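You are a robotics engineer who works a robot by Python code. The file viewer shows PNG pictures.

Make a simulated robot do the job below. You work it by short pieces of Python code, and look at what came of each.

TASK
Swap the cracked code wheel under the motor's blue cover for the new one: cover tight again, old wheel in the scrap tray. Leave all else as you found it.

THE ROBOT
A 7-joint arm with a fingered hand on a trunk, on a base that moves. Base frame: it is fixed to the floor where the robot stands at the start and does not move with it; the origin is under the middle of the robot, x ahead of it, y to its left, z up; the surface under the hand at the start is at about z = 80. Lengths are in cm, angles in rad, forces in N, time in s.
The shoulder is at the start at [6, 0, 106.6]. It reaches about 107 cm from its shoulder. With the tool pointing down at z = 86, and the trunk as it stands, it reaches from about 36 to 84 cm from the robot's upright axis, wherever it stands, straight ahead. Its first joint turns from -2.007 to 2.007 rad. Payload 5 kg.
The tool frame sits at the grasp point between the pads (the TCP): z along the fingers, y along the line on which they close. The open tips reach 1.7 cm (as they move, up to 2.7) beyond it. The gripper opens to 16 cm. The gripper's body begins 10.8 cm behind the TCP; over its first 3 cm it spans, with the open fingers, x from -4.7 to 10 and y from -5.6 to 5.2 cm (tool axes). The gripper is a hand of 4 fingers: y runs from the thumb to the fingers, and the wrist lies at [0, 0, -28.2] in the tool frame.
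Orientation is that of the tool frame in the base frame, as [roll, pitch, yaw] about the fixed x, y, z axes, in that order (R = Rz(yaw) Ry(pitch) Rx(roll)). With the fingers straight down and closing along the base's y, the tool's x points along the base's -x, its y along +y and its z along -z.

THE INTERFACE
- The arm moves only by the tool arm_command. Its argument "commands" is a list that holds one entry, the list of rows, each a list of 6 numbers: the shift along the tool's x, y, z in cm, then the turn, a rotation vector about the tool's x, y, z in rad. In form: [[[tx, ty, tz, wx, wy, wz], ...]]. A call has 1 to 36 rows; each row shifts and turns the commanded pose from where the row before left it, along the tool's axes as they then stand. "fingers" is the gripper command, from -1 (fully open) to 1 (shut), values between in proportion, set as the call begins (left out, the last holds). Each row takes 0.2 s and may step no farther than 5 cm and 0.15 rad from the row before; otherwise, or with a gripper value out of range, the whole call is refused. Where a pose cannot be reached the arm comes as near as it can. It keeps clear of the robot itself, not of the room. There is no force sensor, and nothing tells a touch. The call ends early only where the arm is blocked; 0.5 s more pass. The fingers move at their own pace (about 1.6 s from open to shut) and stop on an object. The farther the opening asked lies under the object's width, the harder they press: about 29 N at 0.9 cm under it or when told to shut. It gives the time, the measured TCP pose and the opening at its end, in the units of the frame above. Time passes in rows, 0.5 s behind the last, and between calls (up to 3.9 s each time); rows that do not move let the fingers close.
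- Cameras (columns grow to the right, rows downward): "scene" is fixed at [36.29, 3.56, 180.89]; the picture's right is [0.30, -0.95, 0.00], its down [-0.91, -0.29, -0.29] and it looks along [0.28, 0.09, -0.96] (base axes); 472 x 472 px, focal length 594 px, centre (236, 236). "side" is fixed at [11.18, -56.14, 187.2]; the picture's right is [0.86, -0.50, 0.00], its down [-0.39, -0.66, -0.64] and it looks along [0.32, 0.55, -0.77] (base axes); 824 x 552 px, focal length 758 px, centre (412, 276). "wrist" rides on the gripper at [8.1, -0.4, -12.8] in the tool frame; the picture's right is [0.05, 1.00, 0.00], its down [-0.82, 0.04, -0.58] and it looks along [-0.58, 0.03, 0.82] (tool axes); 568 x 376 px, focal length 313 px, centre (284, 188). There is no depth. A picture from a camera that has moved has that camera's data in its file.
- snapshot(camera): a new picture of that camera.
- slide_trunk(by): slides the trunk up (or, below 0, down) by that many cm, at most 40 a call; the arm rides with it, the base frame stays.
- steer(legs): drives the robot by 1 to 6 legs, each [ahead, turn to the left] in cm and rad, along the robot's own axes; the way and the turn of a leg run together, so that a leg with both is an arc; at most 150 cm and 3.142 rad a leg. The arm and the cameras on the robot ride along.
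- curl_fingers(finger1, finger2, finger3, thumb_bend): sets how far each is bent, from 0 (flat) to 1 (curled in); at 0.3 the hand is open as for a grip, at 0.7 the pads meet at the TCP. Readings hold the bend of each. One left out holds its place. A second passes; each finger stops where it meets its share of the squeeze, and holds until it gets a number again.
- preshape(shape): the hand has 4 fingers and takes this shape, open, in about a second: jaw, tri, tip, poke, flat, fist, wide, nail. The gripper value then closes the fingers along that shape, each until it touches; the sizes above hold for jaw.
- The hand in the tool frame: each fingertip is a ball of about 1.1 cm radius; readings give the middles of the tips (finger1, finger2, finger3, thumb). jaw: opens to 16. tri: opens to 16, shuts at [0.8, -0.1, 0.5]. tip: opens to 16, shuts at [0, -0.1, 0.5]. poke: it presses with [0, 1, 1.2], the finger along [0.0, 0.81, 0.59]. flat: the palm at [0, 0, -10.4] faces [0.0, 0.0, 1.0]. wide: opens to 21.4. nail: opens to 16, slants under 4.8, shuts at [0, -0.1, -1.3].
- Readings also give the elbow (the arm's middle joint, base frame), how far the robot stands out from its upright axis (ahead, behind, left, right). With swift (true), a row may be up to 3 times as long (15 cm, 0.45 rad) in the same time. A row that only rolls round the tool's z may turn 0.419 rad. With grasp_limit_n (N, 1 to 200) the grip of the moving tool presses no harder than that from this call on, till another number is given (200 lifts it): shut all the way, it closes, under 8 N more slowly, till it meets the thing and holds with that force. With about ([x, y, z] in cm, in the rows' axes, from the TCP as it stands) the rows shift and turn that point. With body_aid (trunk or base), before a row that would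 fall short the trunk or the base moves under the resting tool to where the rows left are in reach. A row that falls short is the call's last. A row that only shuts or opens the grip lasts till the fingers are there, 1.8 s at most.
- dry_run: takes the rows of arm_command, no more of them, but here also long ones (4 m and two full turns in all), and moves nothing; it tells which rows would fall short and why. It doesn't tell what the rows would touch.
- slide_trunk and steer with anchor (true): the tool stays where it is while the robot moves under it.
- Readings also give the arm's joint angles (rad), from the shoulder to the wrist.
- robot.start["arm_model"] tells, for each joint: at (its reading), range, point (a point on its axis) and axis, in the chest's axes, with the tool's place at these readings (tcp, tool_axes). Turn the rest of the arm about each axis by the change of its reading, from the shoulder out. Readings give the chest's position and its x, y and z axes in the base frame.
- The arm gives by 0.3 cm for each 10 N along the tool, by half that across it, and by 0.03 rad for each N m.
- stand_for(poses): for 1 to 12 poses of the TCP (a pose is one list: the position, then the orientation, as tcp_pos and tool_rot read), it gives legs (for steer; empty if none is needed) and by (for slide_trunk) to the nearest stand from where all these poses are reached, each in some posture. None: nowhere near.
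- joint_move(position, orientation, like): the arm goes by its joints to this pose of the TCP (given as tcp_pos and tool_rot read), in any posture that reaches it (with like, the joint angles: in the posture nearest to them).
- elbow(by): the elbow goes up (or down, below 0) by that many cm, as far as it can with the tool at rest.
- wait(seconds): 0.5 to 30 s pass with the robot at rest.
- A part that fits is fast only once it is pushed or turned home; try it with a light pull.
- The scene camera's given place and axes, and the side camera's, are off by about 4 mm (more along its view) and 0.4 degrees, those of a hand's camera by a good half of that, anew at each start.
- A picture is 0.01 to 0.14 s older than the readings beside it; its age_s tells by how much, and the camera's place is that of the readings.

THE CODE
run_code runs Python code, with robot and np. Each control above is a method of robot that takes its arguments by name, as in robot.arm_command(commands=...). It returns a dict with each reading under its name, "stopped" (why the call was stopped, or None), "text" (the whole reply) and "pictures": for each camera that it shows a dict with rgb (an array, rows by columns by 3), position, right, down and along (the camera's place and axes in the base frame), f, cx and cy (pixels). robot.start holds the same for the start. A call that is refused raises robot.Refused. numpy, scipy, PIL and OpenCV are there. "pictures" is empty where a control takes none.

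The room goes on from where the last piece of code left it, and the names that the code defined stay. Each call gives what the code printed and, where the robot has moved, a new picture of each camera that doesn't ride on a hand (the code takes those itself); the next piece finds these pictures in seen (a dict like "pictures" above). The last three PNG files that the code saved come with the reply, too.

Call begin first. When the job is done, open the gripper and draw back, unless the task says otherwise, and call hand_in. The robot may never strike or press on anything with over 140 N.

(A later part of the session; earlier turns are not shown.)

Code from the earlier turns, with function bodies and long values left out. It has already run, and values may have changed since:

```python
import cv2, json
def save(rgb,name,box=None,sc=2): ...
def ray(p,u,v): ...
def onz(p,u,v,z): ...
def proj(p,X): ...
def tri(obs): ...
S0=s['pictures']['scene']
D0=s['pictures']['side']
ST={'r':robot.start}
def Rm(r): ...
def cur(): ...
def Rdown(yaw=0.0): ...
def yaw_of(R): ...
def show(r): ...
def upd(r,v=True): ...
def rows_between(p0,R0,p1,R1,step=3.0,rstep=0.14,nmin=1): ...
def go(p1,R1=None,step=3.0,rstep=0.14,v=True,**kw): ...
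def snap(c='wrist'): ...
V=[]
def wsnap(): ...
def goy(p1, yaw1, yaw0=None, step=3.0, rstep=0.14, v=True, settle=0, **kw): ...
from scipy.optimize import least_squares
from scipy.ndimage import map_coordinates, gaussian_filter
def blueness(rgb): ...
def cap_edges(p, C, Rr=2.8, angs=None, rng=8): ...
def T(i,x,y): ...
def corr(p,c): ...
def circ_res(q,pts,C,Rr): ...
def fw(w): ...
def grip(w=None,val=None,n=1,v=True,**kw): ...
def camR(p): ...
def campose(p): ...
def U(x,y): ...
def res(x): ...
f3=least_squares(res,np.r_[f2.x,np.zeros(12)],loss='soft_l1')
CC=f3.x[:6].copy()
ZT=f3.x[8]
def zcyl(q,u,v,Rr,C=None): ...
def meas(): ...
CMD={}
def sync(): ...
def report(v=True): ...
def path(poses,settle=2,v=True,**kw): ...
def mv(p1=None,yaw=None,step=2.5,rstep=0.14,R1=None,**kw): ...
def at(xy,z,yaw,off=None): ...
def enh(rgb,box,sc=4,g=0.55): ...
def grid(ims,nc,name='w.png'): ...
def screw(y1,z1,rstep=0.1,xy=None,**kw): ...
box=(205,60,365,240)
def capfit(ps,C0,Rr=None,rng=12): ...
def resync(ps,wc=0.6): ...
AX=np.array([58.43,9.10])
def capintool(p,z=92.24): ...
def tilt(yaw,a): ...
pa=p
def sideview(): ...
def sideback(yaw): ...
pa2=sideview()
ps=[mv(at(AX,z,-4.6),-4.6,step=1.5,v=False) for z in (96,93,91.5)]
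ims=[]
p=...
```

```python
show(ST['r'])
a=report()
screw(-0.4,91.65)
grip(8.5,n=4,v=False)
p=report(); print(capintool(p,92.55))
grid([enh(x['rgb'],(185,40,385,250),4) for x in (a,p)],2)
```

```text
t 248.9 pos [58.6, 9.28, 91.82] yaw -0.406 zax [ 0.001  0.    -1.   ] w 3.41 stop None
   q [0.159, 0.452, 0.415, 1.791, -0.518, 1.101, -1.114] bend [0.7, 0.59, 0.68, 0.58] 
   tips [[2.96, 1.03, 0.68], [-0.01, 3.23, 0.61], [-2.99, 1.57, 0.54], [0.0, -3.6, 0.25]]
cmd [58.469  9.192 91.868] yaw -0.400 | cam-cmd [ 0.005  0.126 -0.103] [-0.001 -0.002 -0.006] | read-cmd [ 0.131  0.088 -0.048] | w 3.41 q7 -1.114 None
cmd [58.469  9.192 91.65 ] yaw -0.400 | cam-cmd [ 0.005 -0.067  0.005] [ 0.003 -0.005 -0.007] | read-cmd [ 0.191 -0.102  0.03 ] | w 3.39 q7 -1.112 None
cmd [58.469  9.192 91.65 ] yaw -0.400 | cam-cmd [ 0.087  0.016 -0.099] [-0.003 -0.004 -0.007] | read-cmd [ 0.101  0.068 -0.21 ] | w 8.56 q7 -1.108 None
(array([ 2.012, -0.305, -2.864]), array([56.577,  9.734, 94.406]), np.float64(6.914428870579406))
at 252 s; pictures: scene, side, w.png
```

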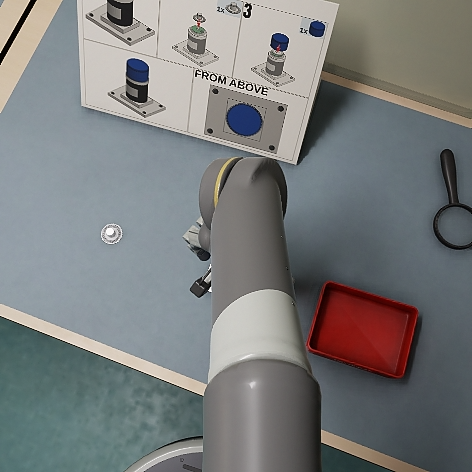

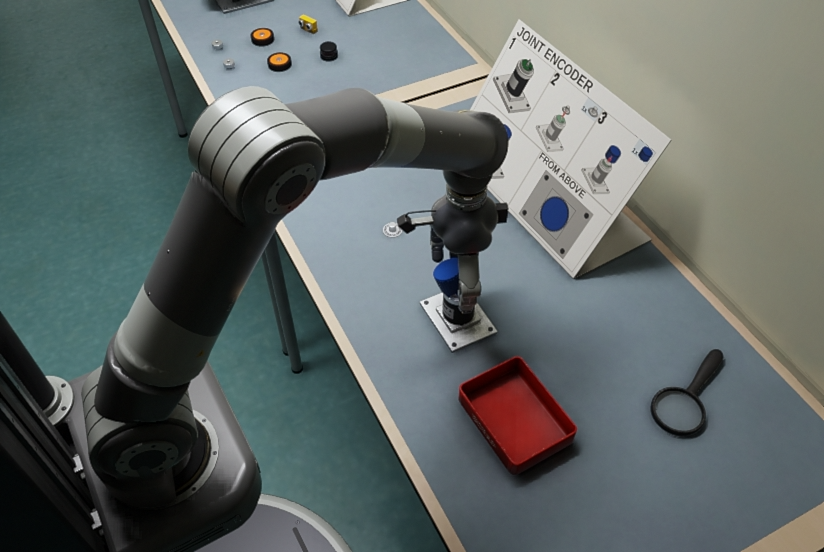

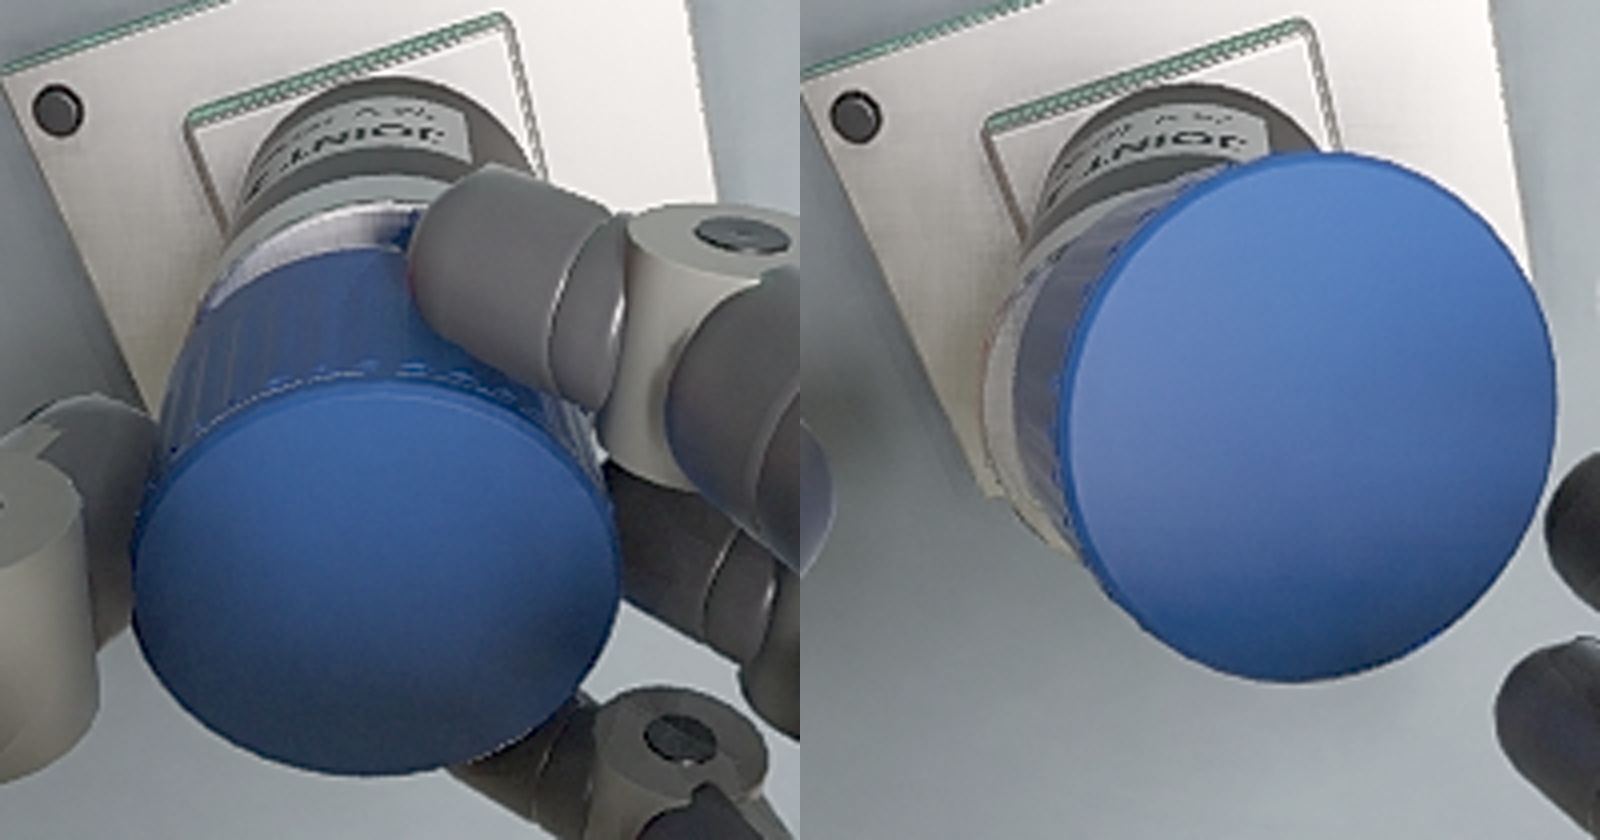

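```python
p=report(); pt0=p
save(enh(p['rgb'],(0,0,568,376),1,0.7),'w.png',sc=2.5)
d=snap('side'); save(d['rgb'],'a.png',(410,230,520,340),9)
```

```text
cmd [58.469  9.192 91.65 ] yaw -0.400 | cam-cmd [ 0.087  0.016 -0.099] [-0.003 -0.004 -0.007] | read-cmd [ 0.101  0.068 -0.21 ] | w 8.56 q7 -1.108 None
at 252 s; pictures: w.png, a.png
```

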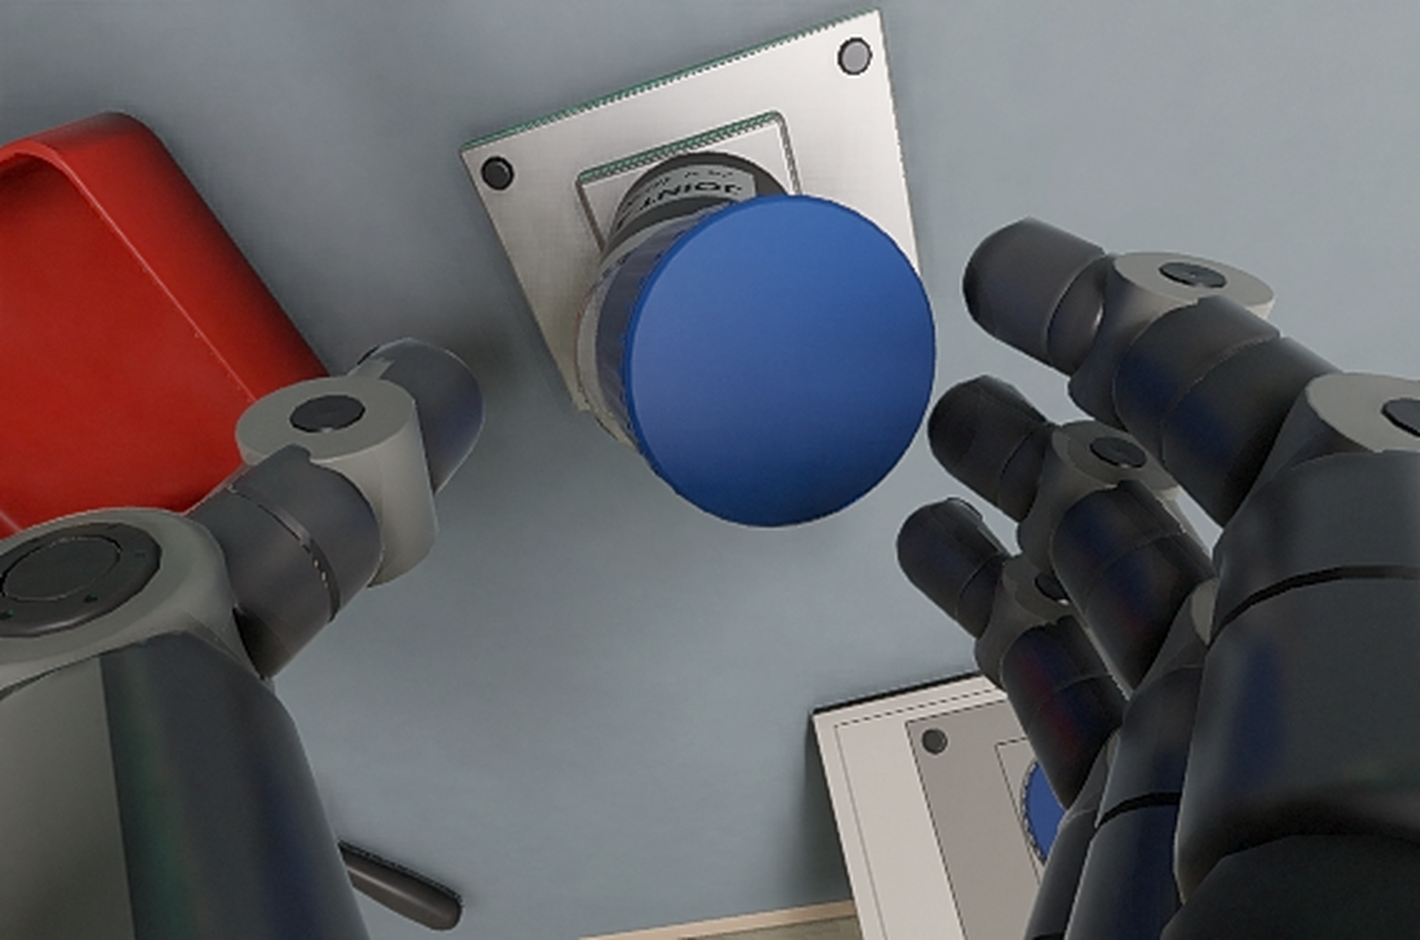

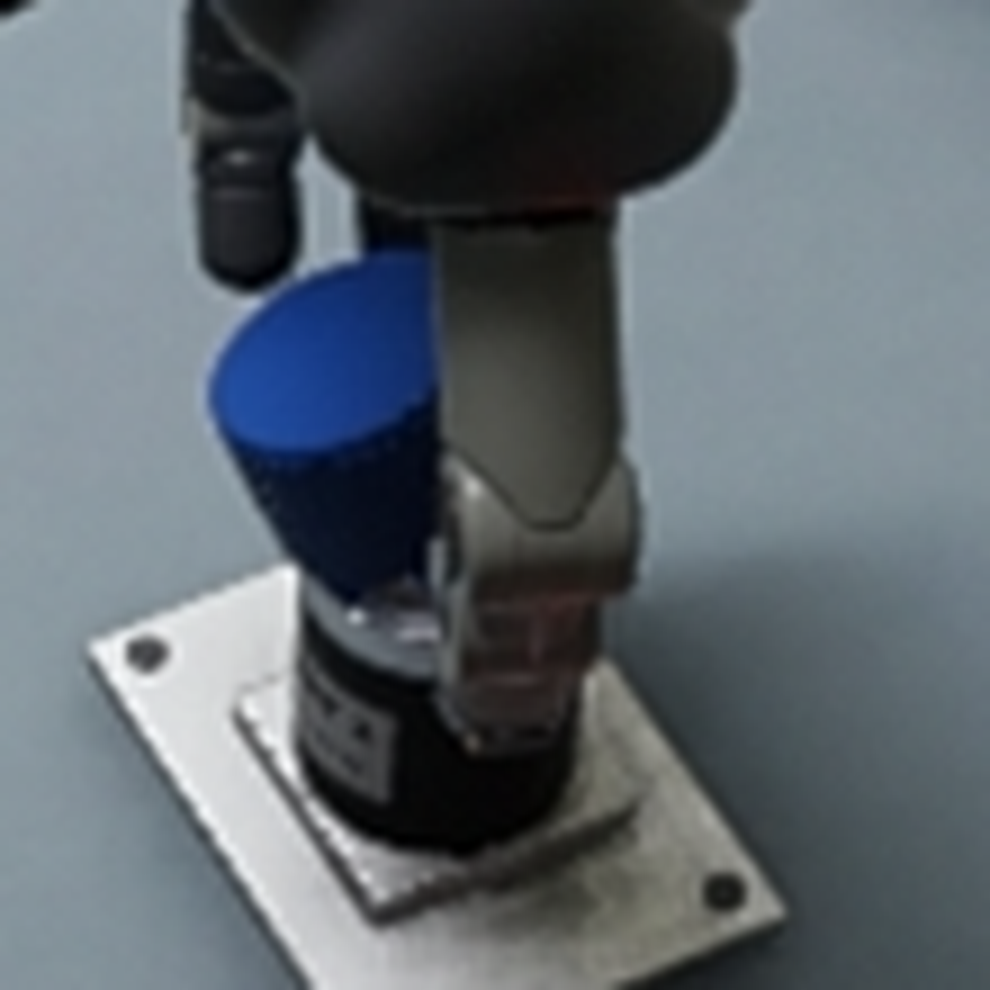

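```python
def basis(n):
    n=n/np.linalg.norm(n); a=np.cross(n,[0,1,0]); a/=np.linalg.norm(a); return a,np.cross(n,a),n
def plane_res(q,pts,C,n,Rr):
    out=[]
    for u,v in pts:
        o,d=ray(q,u,v); X=o+d*((C-o)@n)/(d@n)
        out.append((np.linalg.norm(X-C)-Rr)*q['f']/((X-q['position'])@q['along']))
    return np.array(out)
def circ_pts(C,n,Rr,N=72):
    a,b,n=basis(np.array(n,float)); t=np.linspace(0,2*np.pi,N,endpoint=False)
    return np.array(C)+Rr*(np.cos(t)[:,None]*a+np.sin(t)[:,None]*b)
def nvec(x): 
    n=np.array([x[0],x[1],1.]); return n/np.linalg.norm(n)
def overlay(q,curves,box,sc=4,g=0.6):
    im=enh(q['rgb'],box,sc,g).copy()
    for k,c in enumerate(curves):
        for u,v in proj(q,c): cv2.circle(im,(int((u-box[0])*sc),int((v-box[1])*sc)),1,[(255,255,0),(255,0,0),(0,255,0),(255,0,255)][k%4],-1)
    return im
# side camera: small rotation fix from known points
Bw=np.c_[f3.x[10:18].reshape(4,2),np.full(4,f3.x[18])]
def A6(x,y): return (370+x/6,200+y/6)
obsD=[(Bw[0],A6(337,616)),(Bw[1],A6(506,867)),(Bw[2],A6(723,775)),(np.r_[AX,ZT],A6(547,448))]
fD=least_squares(lambda c:np.r_[np.concatenate([proj(corr(D0,c),X)-uv for X,uv in obsD]),c[:3]/0.5*0.3,c[3:]/0.007*0.3],np.zeros(6)); CD=fD.x; print(CD,fD.fun[:8])
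def B8(x,y): return (190+x/8,220+y/8)
obsS=[(Bw[0],B8(138,522)),(Bw[1],B8(583,687)),(Bw[2],B8(698,380)),(Bw[3],B8(258,218)),(np.r_[AX,ZT],B8(424,322))]
fS=least_squares(lambda c:np.r_[np.concatenate([proj(corr(S0,c),X)-uv for X,uv in obsS]),c[:3]/0.5*0.3,c[3:]/0.007*0.3],np.zeros(6)); CS=fS.x; print(CS,fS.fun[:10])
q=corr(pt0,CC); qd=corr(d,CD)
pw=np.array([(790,194),(860,215),(910,265),(935,345),(915,435),(860,497),(775,527),(705,510),(650,455),(626,380),(637,305),(680,240),(735,204)])/2.5
pd=np.array([(212,390),(240,440),(300,457),(370,442),(420,415),(225,345),(280,292),(350,260),(420,248)])/9+[410,230]
fc=least_squares(lambda x:np.r_[plane_res(q,pw,x[:3],nvec(x[3:]),2.75),plane_res(qd,pd,x[:3],nvec(x[3:]),2.75)],[57.5,10.5,93,-0.3,0.4])
print(fc.x,nvec(fc.x[3:]),np.degrees(np.arccos(nvec(fc.x[3:])[2])),fc.fun)
Ct=fc.x[:3]; nt=nvec(fc.x[3:]); print('bottom centre',Ct-3.5*nt)
cv=[circ_pts(Ct,nt,2.75),circ_pts(Ct-3.5*nt,nt,2.7)]
grid([overlay(q,cv,(200,40,400,240)),overlay(qd,cv,(410,230,510,330),8)],2)
```

```text
[-0.197 -0.037 -0.441  0.001  0.     0.002] [ 0.048 -0.176 -0.156  0.257  0.218  0.037 -0.113 -0.123]
[ 0.168 -0.018 -0.511 -0.002  0.001  0.002] [-0.239 -0.095  0.151  0.156  0.058 -0.026 -0.026  0.004  0.059 -0.038]
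[57.383 11.048 92.2   -0.286  0.394] [-0.257  0.354  0.899] 25.963559093788618 [ 0.686  0.173 -0.232 -0.083  0.018 -0.048  0.967  0.77  -0.376 -0.428 -0.334 -0.199  0.42   0.504  0.175  0.568  0.536  0.323  0.811  0.132 -0.684
 -0.418]
bottom centre [58.283  9.808 89.053]
at 252 s; pictures: w.png
```

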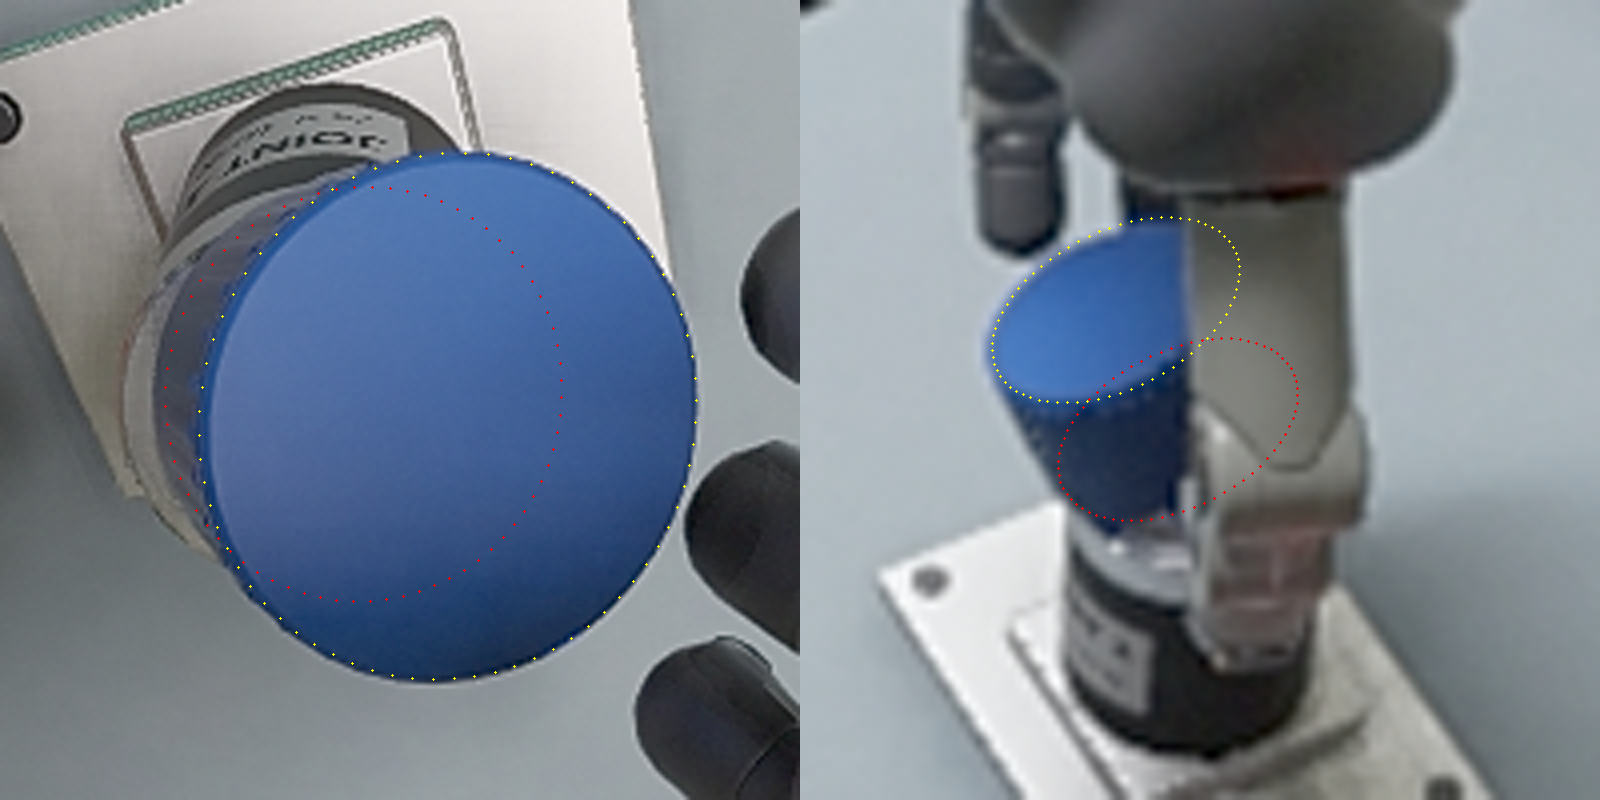

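```python
grip(15,n=5,v=False)
p1=mv([58.47,9.19,101],-0.4,step=1.5)
p2=mv([58.0,10,101],-2.5)
print(capintool)
p3=mv([58.0,10,101],0.65)
ims=[overlay(corr(x,CC),cv,(214,30,354,170),4) for x in (p1,p2,p3)]
grid(ims,3)
```

```text
cmd [ 58.47   9.19 101.  ] yaw -0.400 | cam-cmd [-0.06  -0.116  0.026] [-0.002 -0.004 -0.006] | read-cmd [-0.02  0.01 -0.11] | w 15.11 q7 -1.244 None
cmd [ 58.  10. 101.] yaw -2.500 | cam-cmd [-0.082  0.054 -0.089] [ 0.    -0.002 -0.007] | read-cmd [-0.09  0.   -0.14] | w 15.11 q7 0.782 None
<function capintool at 0x7f25757f2200>
cmd [ 58.  10. 101.] yaw 0.650 | cam-cmd [-0.034 -0.012 -0.163] [-0.003 -0.005  0.001] | read-cmd [ 0.11 -0.02 -0.11] | w 15.11 q7 -2.234 None
at 265 s; pictures: scene, side, w.png
```

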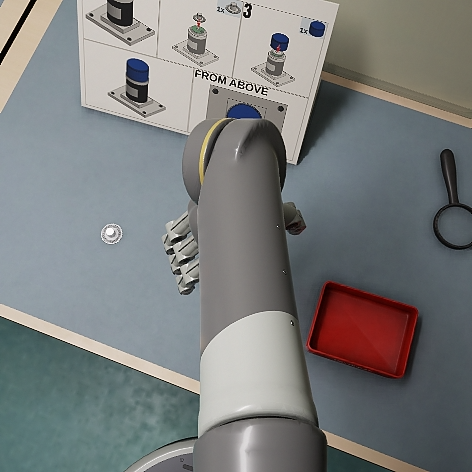

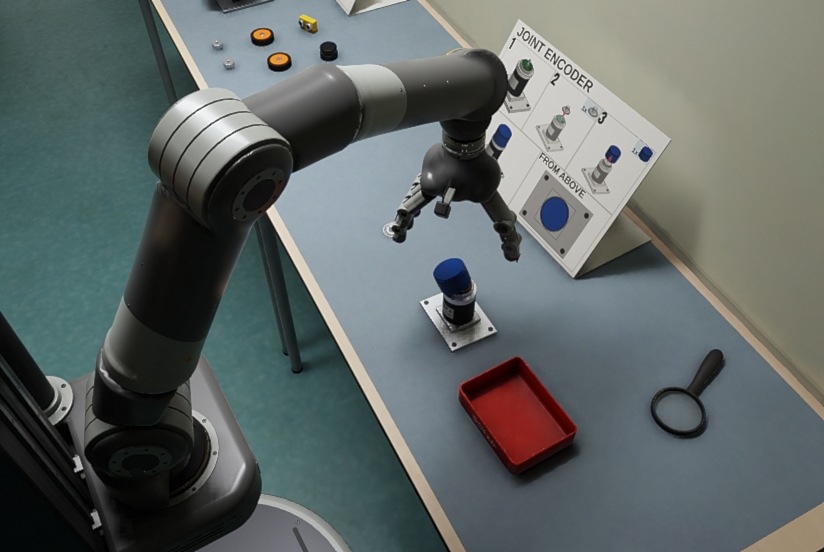

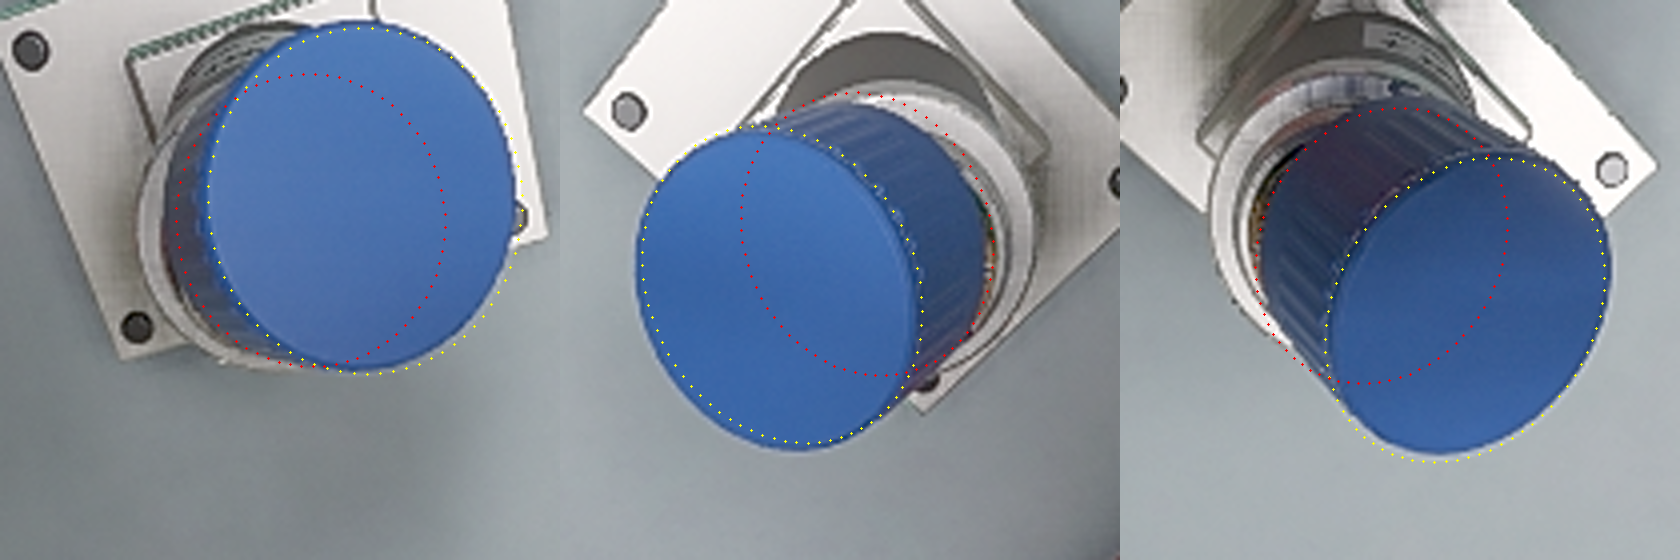

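```python
dirv=np.array([np.cos(0.63),np.sin(0.63),0])
mv(np.r_[AX,103]-dirv*8,0.63,v=False)
p4=mv(np.r_[AX,94]-dirv*8,0.63,R1=tilt(0.63,0.6))
d2=snap('side')
grid([overlay(corr(p4,CC),cv,(230,80,380,220),7),overlay(corr(d2,CD),cv,(420,245,495,315),14)],2)
```

```text
cmd [51.966  4.387 94.   ] yaw 0.630 | cam-cmd [-0.052  0.073  0.013] [-0.003 -0.008 -0.005] | read-cmd [ 0.004 -0.047 -0.11 ] | w 15.11 q7 -2.189 None
at 269 s; pictures: scene, side
```

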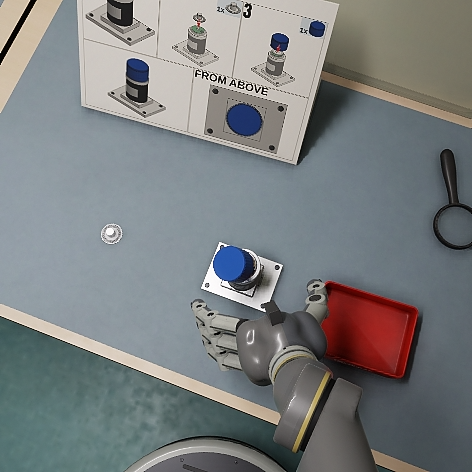

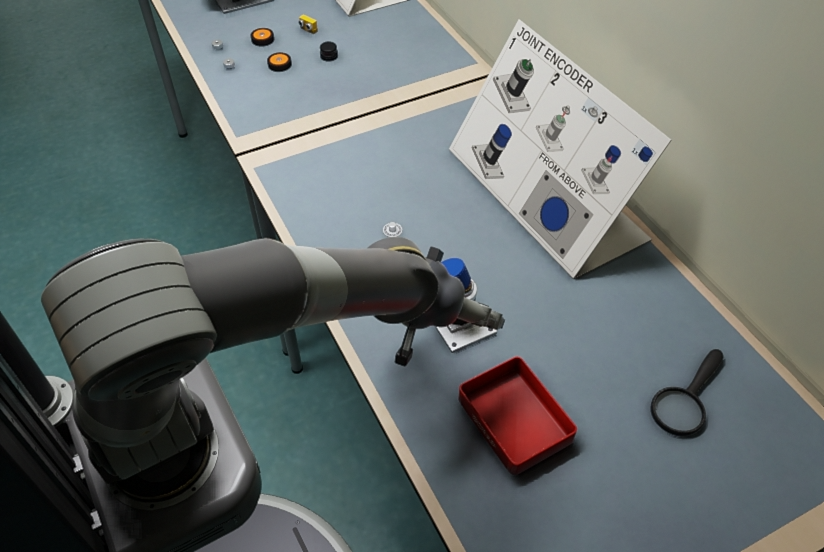

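View /workdir/runs/start0/w.png

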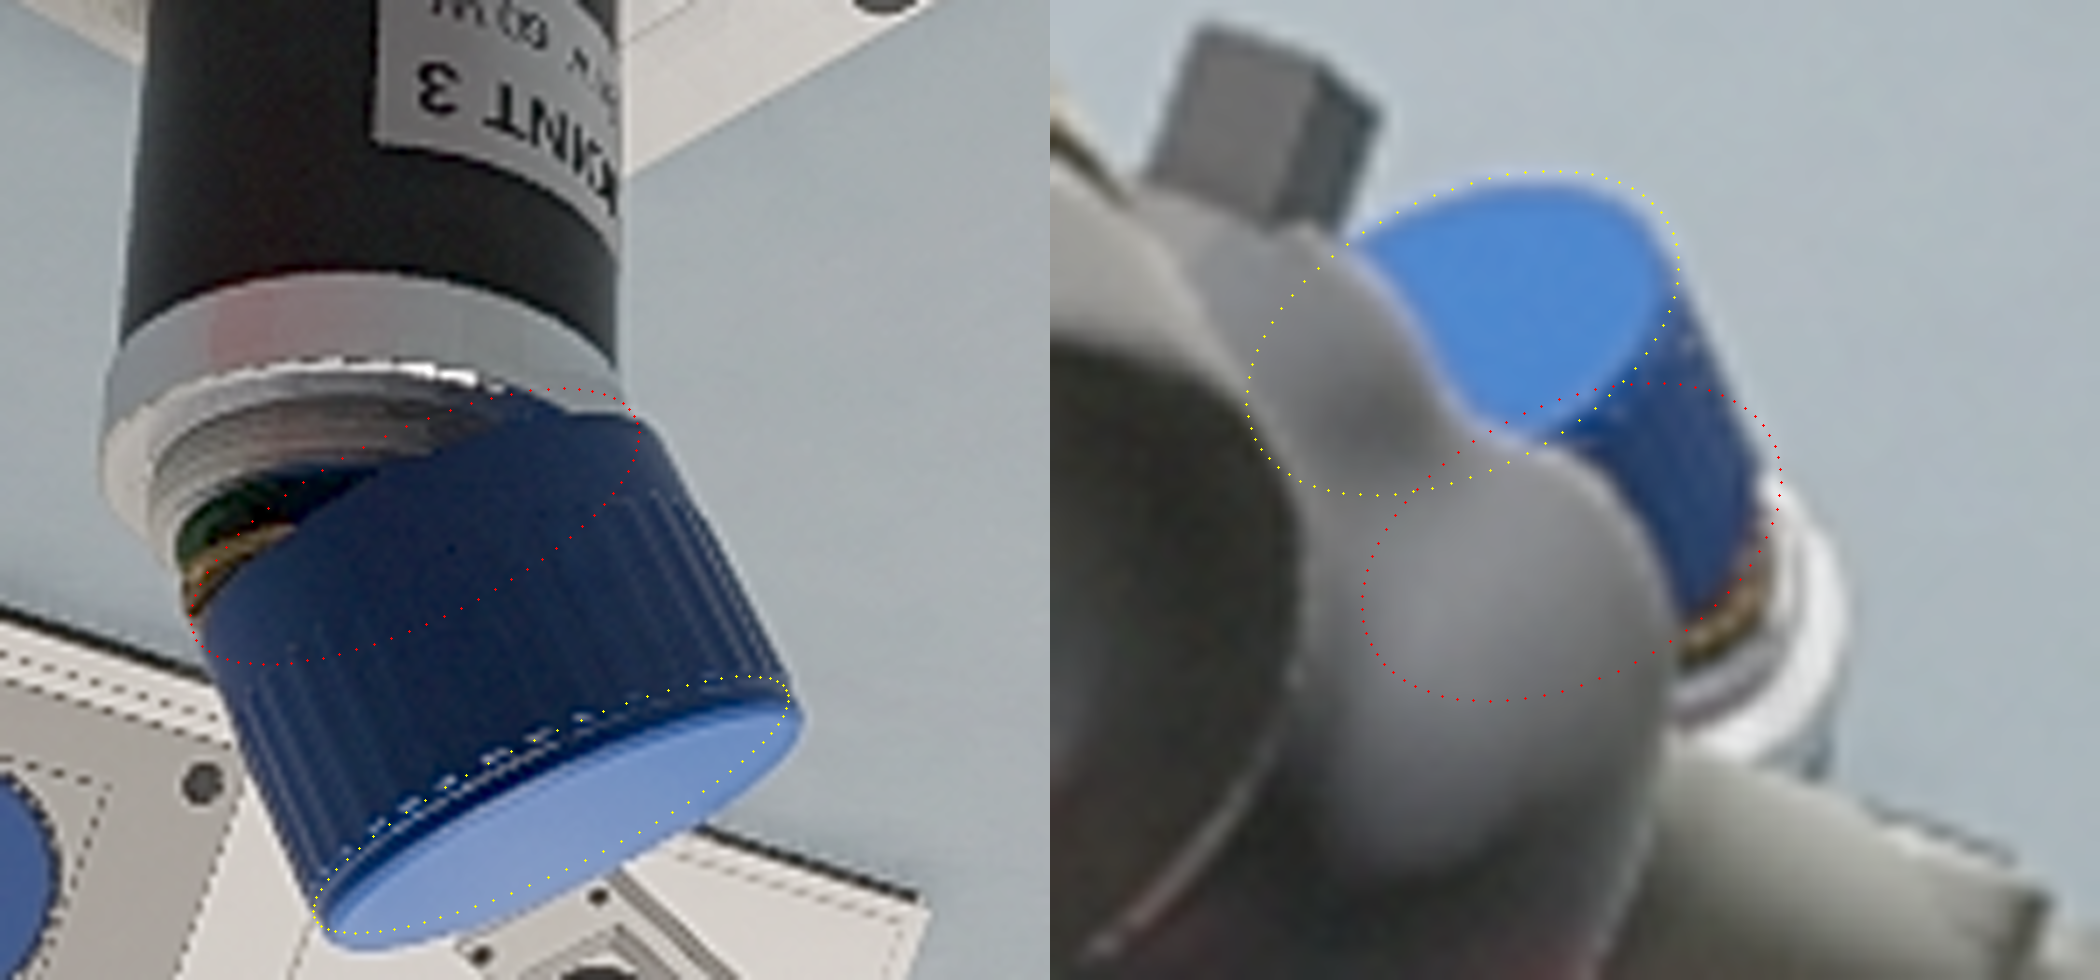

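```python
def sil_edges(q,C,n,Rr=2.75,rng=6):
    # top-rim points that lie on the silhouette (side wall facing away)
    b=gaussian_filter(blueness(q['rgb']),0.6); out=[]; c=proj(q,C)
    for X in circ_pts(C,n,Rr,48):
        rad=(X-C)/Rr; view=(q['position']-X); view/=np.linalg.norm(view)
        if rad@view>-0.08: continue
        t1=proj(q,X+0.05*np.cross(n,rad))-proj(q,X); nn=np.array([t1[1],-t1[0]]); nn/=np.linalg.norm(nn)
        e=proj(q,X)
        if nn@(e-c)<0: nn=-nn
        t=np.arange(-rng,rng,0.1); pts=e+t[:,None]*nn
        val=map_coordinates(b,[pts[:,1]-0.5,pts[:,0]-0.5],order=1)
        g=gaussian_filter(np.gradient(val),5); out.append(pts[np.argmin(g)])
    return np.array(out)
Qs=[corr(x,CC) for x in (pt0,p1,p2,p3,p4)]
x=fc.x.copy()
for it in range(2):
    Es=[sil_edges(q,x[:3],nvec(x[3:])) for q in Qs]
    ff=least_squares(lambda x:np.concatenate([plane_res(q,e,x[:3],nvec(x[3:]),2.75)*w for q,e,w in zip(Qs,Es,[1,1,1,1,0.3])]),x,loss='soft_l1',f_scale=0.5); x=ff.x
Ct=x[:3]; nt=nvec(x[3:]); print(Ct,nt,np.degrees(np.arccos(nt[2])),np.std(ff.fun),'bottom',Ct-3.5*nt)
cv=[circ_pts(Ct,nt,2.75),circ_pts(Ct-3.5*nt,nt,2.7)]
grid([overlay(q,cv,(214,30,354,170),4) for q in Qs[1:4]]+[overlay(Qs[4],cv,(230,80,370,220),4)],2)
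```

```text
[57.214 10.957 92.385] [-0.276  0.31   0.91 ] 24.486073122787342 0.8715532789020347 bottom [58.179  9.874 89.2  ]
at 269 s; pictures: w.png
```

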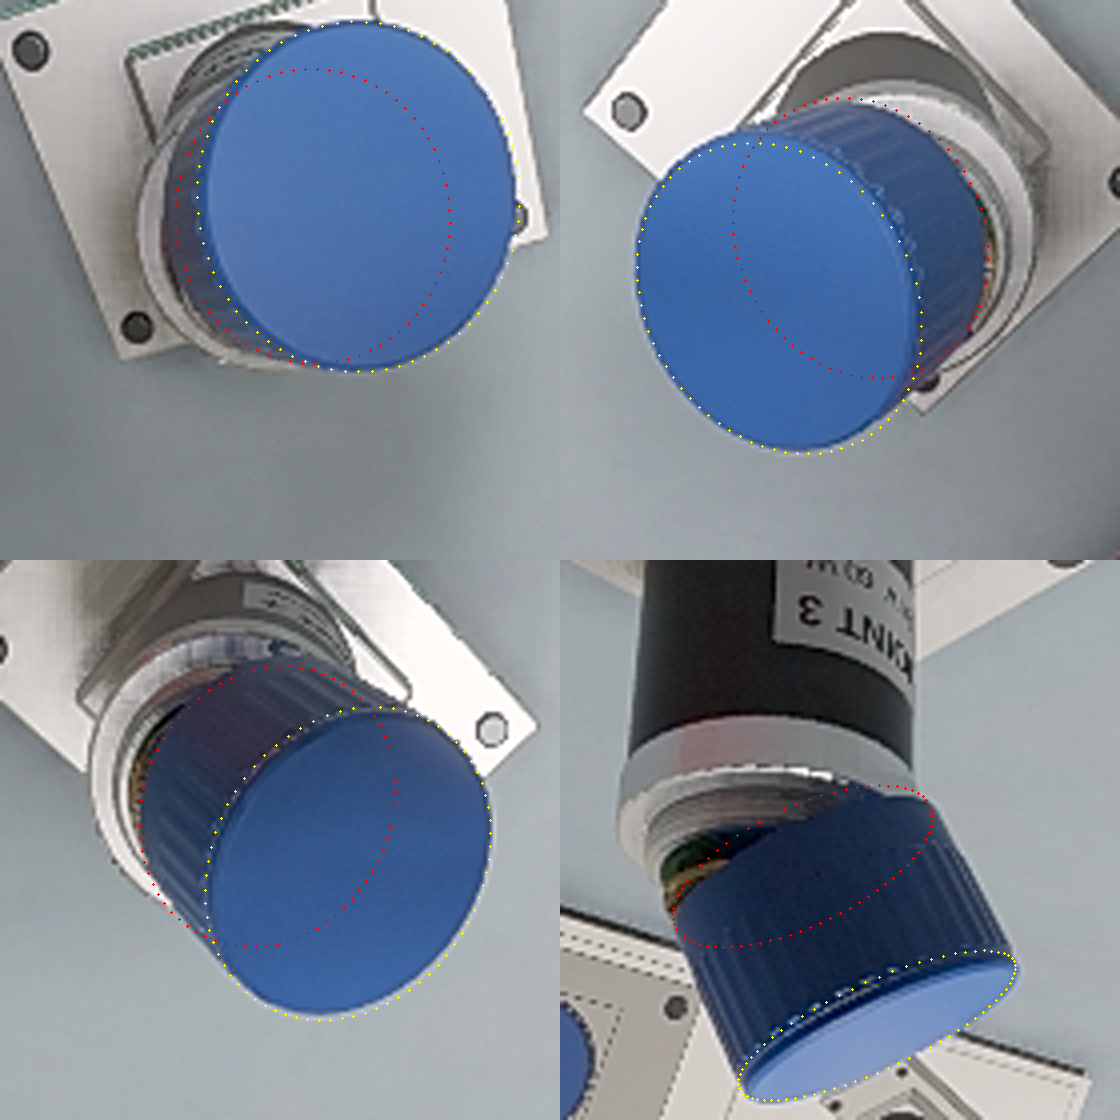

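```python
mv(np.r_[AX,103]-dirv*8,0.63,v=False)
upd(robot.preshape(shape='tip'),False)
grip(9,n=2)
az=np.arctan2(nt[1],nt[0]); yw=az-np.pi; ta=np.arccos(nt[2]); Rg=tilt(yw,ta); print(yw,ta,Rg[:,2])
Pg=Ct-1.0*nt+Rg@np.array([0,0.12,0])
ps=[mv(Pg+9*nt,yw,R1=Rg)]
ps.append(mv(Pg+5*nt,yw,R1=Rg))
ps.append(mv(Pg+3*nt,yw,R1=Rg))
p=ps[-1]
def capfit5(p,C,n):
    q=corr(p,CC); 
    e=sil_edges(q,C,n,rng=8)
    f=least_squares(lambda x:plane_res(q,e,x,n,2.75),C,loss='soft_l1',f_scale=0.3)
    pm,Rq=campose(p); return Rq.T@(f.x-pm),f.x,np.median(np.abs(f.fun))
for p in ps: print(capfit5(p,Ct,nt))
grid([overlay(corr(p,CC),cv,(134,40,434,280),4)],1)
```

```text
t 273.9 pos [51.95, 4.44, 102.64] yaw 0.629 zax [ 0.001  0.    -1.   ] w 8.84 stop None
   q [0.944, 0.309, 1.213, 1.888, -0.705, 1.37, -2.203] bend [0.02, 0.48, 0.02, 0.48] 
   tips [[2.99, 12.51, -1.5], [-0.05, 5.55, 0.6], [-2.96, 12.35, -1.27], [-0.08, -5.6, 0.47]]
-0.8435371733126762 0.4273625968767289 [ 0.276 -0.31  -0.91 ]
cmd [55.1   13.514 99.665] yaw -0.844 | cam-cmd [-0.009  0.003 -0.047] [-0.002 -0.001 -0.007] | read-cmd [ 0.06   0.066 -0.145] | w 8.88 q7 -0.082 None
cmd [56.202 12.276 96.025] yaw -0.844 | cam-cmd [ 0.047  0.082 -0.031] [-0.001 -0.002 -0.004] | read-cmd [ 0.018  0.064 -0.265] | w 8.88 q7 -0.002 None
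cmd [56.753 11.656 94.205] yaw -0.844 | cam-cmd [-0.021 -0.027 -0.088] [-0.002 -0.002 -0.005] | read-cmd [ 0.027  0.004 -0.165] | w 8.88 q7 0.035 None
(array([-0.061, -0.112,  8.102]), array([57.268, 10.862, 92.279]), np.float64(0.17563209888664424))
(array([-0.137, -0.135,  4.078]), array([57.354, 10.902, 92.344]), np.float64(0.2564871710520368))
(array([-0.187, -0.134,  2.14 ]), array([57.336, 10.745, 92.25 ]), np.float64(0.33674334449357274))
at 279 s; pictures: scene, side, w.png
```

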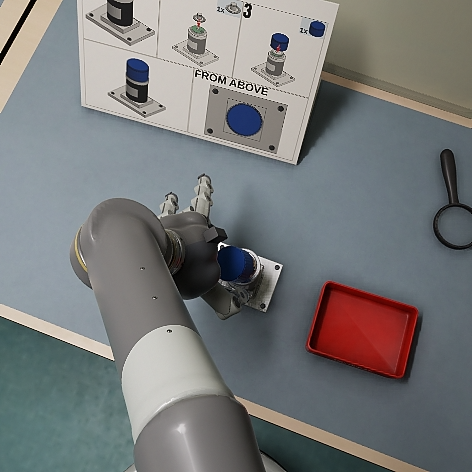

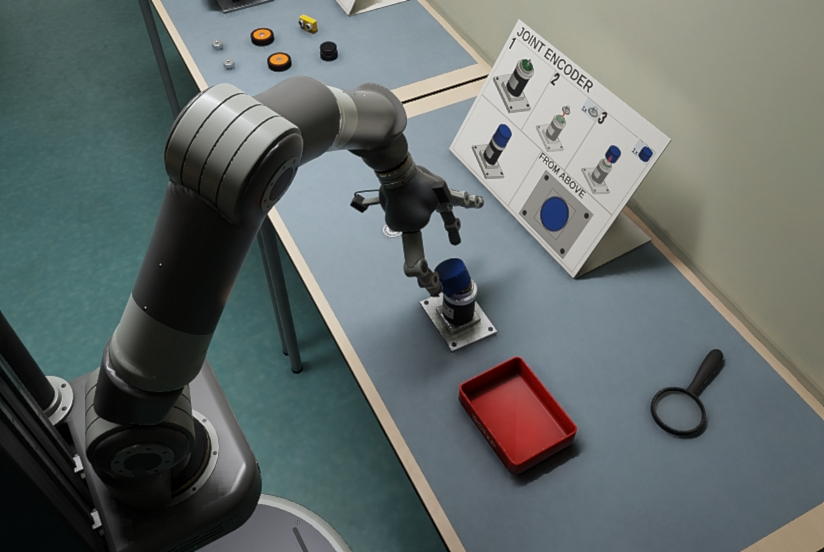

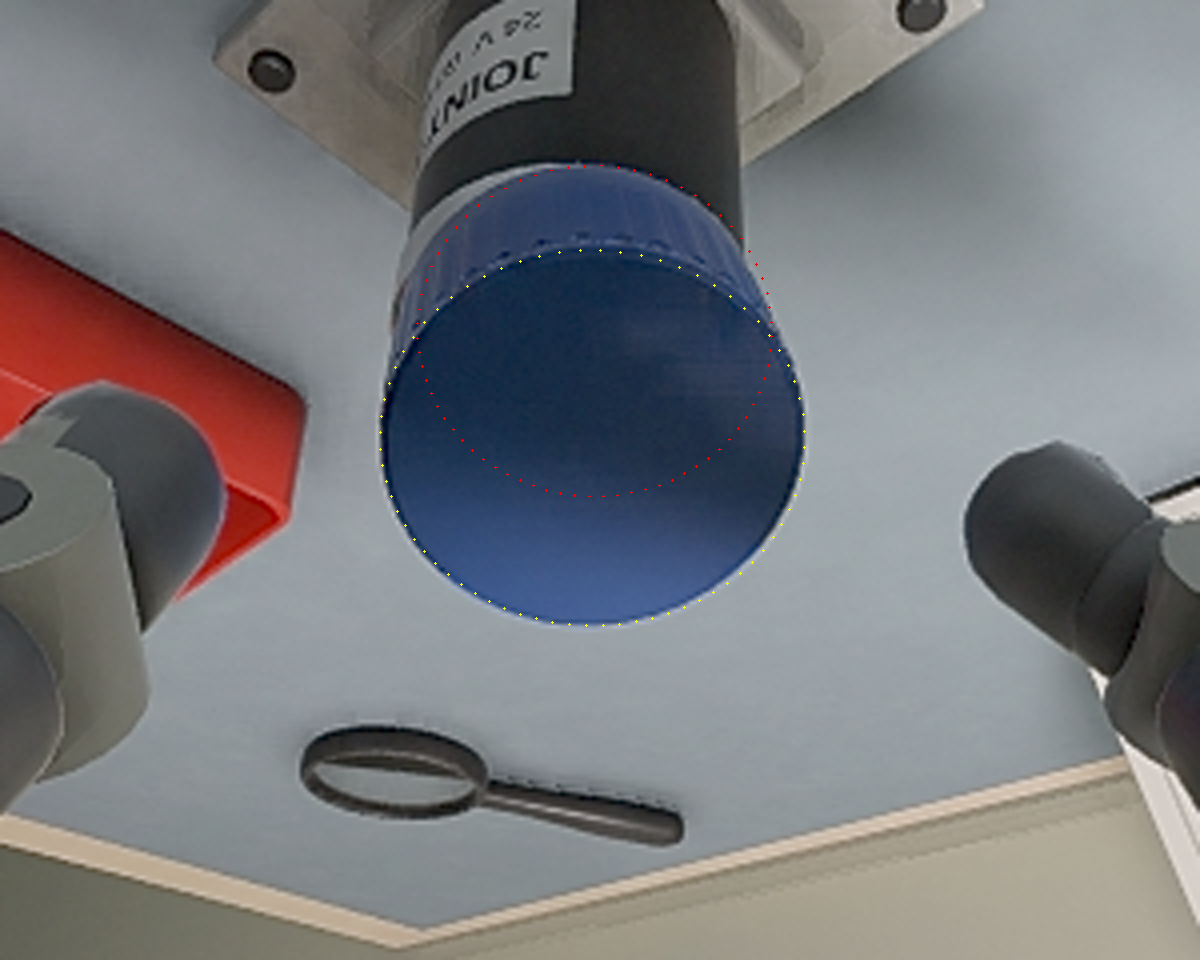

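```python
Pg2=Pg+Rg@np.array([-0.08,0,0])
a=mv(Pg2,yw,R1=Rg,step=1); print(capfit5(a,Ct,nt))
grip(6.3,n=2,v=False,grasp_limit_n=10)
b=report()
grip(val=1,n=6,grasp_limit_n=10)
c=report()
grid([overlay(corr(x,CC),cv,(184,70,384,260),3) for x in (a,b,c)],3)
```

```text
cmd [57.628 10.673 91.508] yaw -0.844 | cam-cmd [-0.143 -0.041 -0.152] [-0.002 -0.001 -0.003] | read-cmd [-0.028 -0.003 -0.078] | w 8.88 q7 0.089 None
(array([-0.23 , -0.084, -0.879]), array([57.318, 10.694, 92.251]), np.float64(0.5157352477445177))
cmd [57.628 10.673 91.508] yaw -0.844 | cam-cmd [-0.13 -0.05 -0.13] [-0.002 -0.002 -0.003] | read-cmd [-0.008 -0.013 -0.058] | w 6.31 q7 0.089 None
t 284.2 pos [57.62, 10.65, 91.45] yaw -0.849 zax [ 0.275 -0.313 -0.909] w 4.93 stop None
   q [0.239, 0.464, 0.784, 1.991, -1.269, 1.121, 0.089] bend [0.25, 0.58, 0.18, 0.57] 
   tips [[3.03, 9.75, 0.38], [0.04, 3.41, 0.7], [-2.97, 10.58, -0.11], [-0.04, -3.8, 0.31]]
cmd [57.628 10.673 91.508] yaw -0.844 | cam-cmd [-0.132 -0.062 -0.14 ] [-0.002 -0.002 -0.004] | read-cmd [-0.008 -0.023 -0.058] | w 4.93 q7 0.089 None
at 284 s; pictures: scene, side, w.png
```

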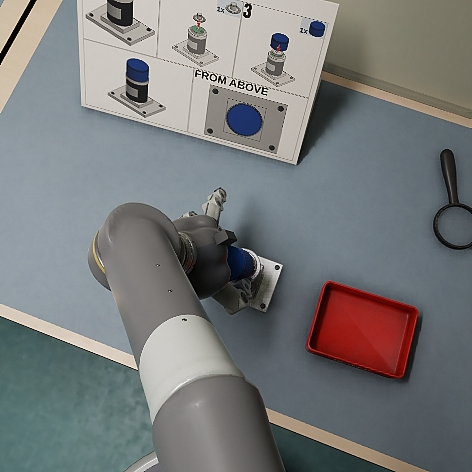

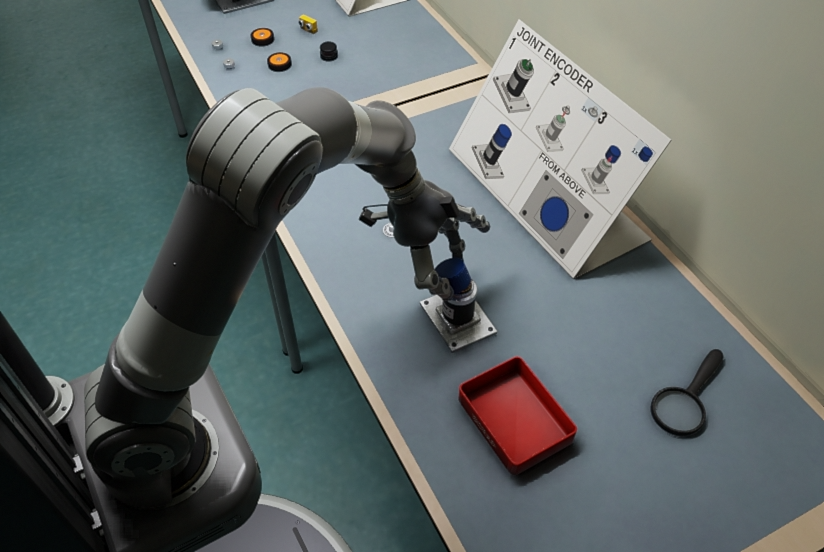

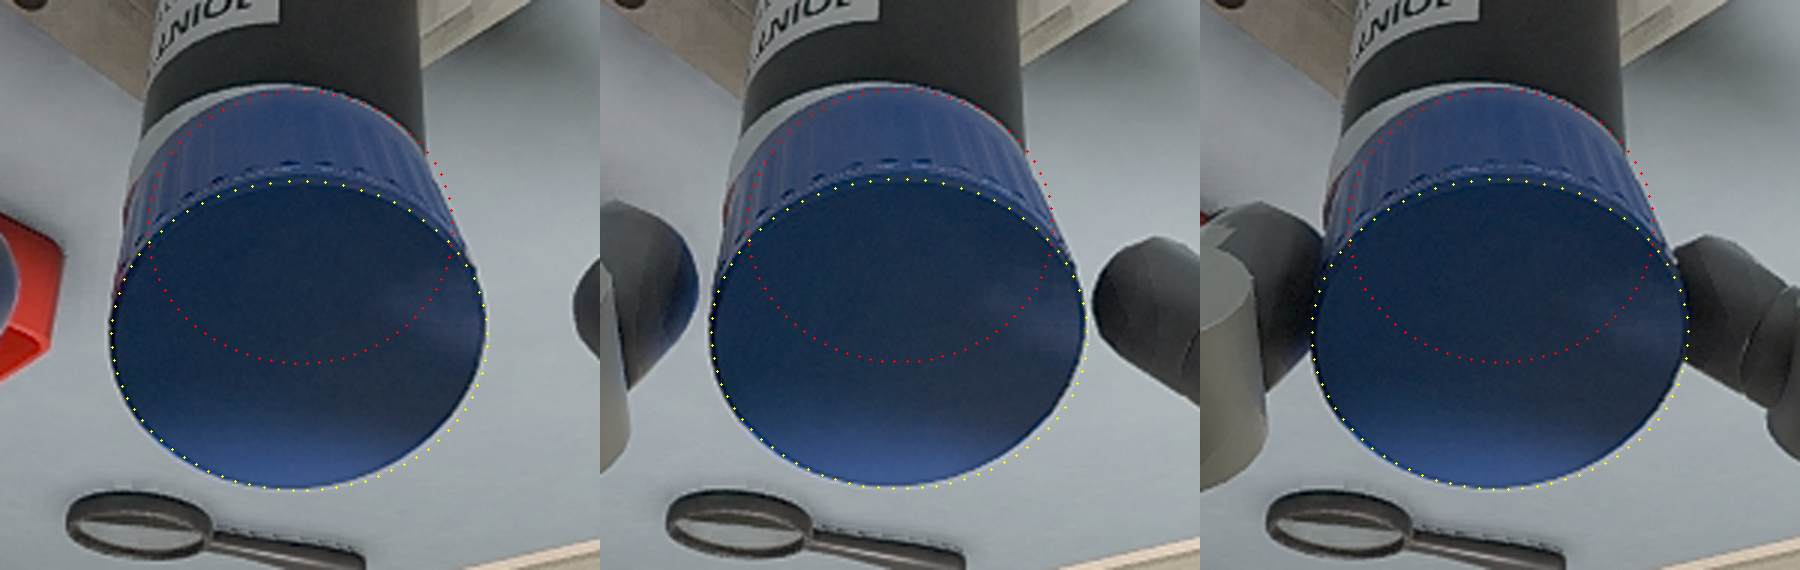

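```python
ims=[]
P=CMD['p'].copy()
for dz in (0.6,1.8,5):
    p=mv(P+[0,0,dz],yw,R1=Rg,step=0.6); print('   ',ST['r']['fingertips']); ims.append(enh(p['rgb'],(184,20,384,260),3))
grid(ims,3)
```

```text
cmd [57.628 10.673 92.108] yaw -0.844 | cam-cmd [ 0.063  0.061 -0.139] [-0.    -0.002 -0.004] | read-cmd [ 0.022 -0.013 -0.208] | w 4.93 q7 0.072 None
    [[3.0, 9.35, 0.56], [0.04, 3.41, 0.7], [-3.02, 9.82, 0.41], [-0.04, -3.8, 0.31]]
cmd [57.628 10.673 93.308] yaw -0.844 | cam-cmd [ 0.113 -0.011 -0.178] [-0.    -0.    -0.005] | read-cmd [-0.008 -0.013 -0.298] | w 4.93 q7 0.038 None
    [[3.03, 9.52, 0.5], [0.04, 3.41, 0.7], [-3.02, 9.82, 0.41], [-0.04, -3.8, 0.31]]
cmd [57.628 10.673 96.508] yaw -0.844 | cam-cmd [-0.063  0.051 -0.033] [-0.003 -0.    -0.005] | read-cmd [ 0.012 -0.043 -0.198] | w 4.93 q7 -0.052 None
    [[3.03, 9.52, 0.5], [0.04, 3.41, 0.7], [-3.02, 9.82, 0.41], [-0.04, -3.8, 0.31]]
at 288 s; pictures: scene, side, w.png
```

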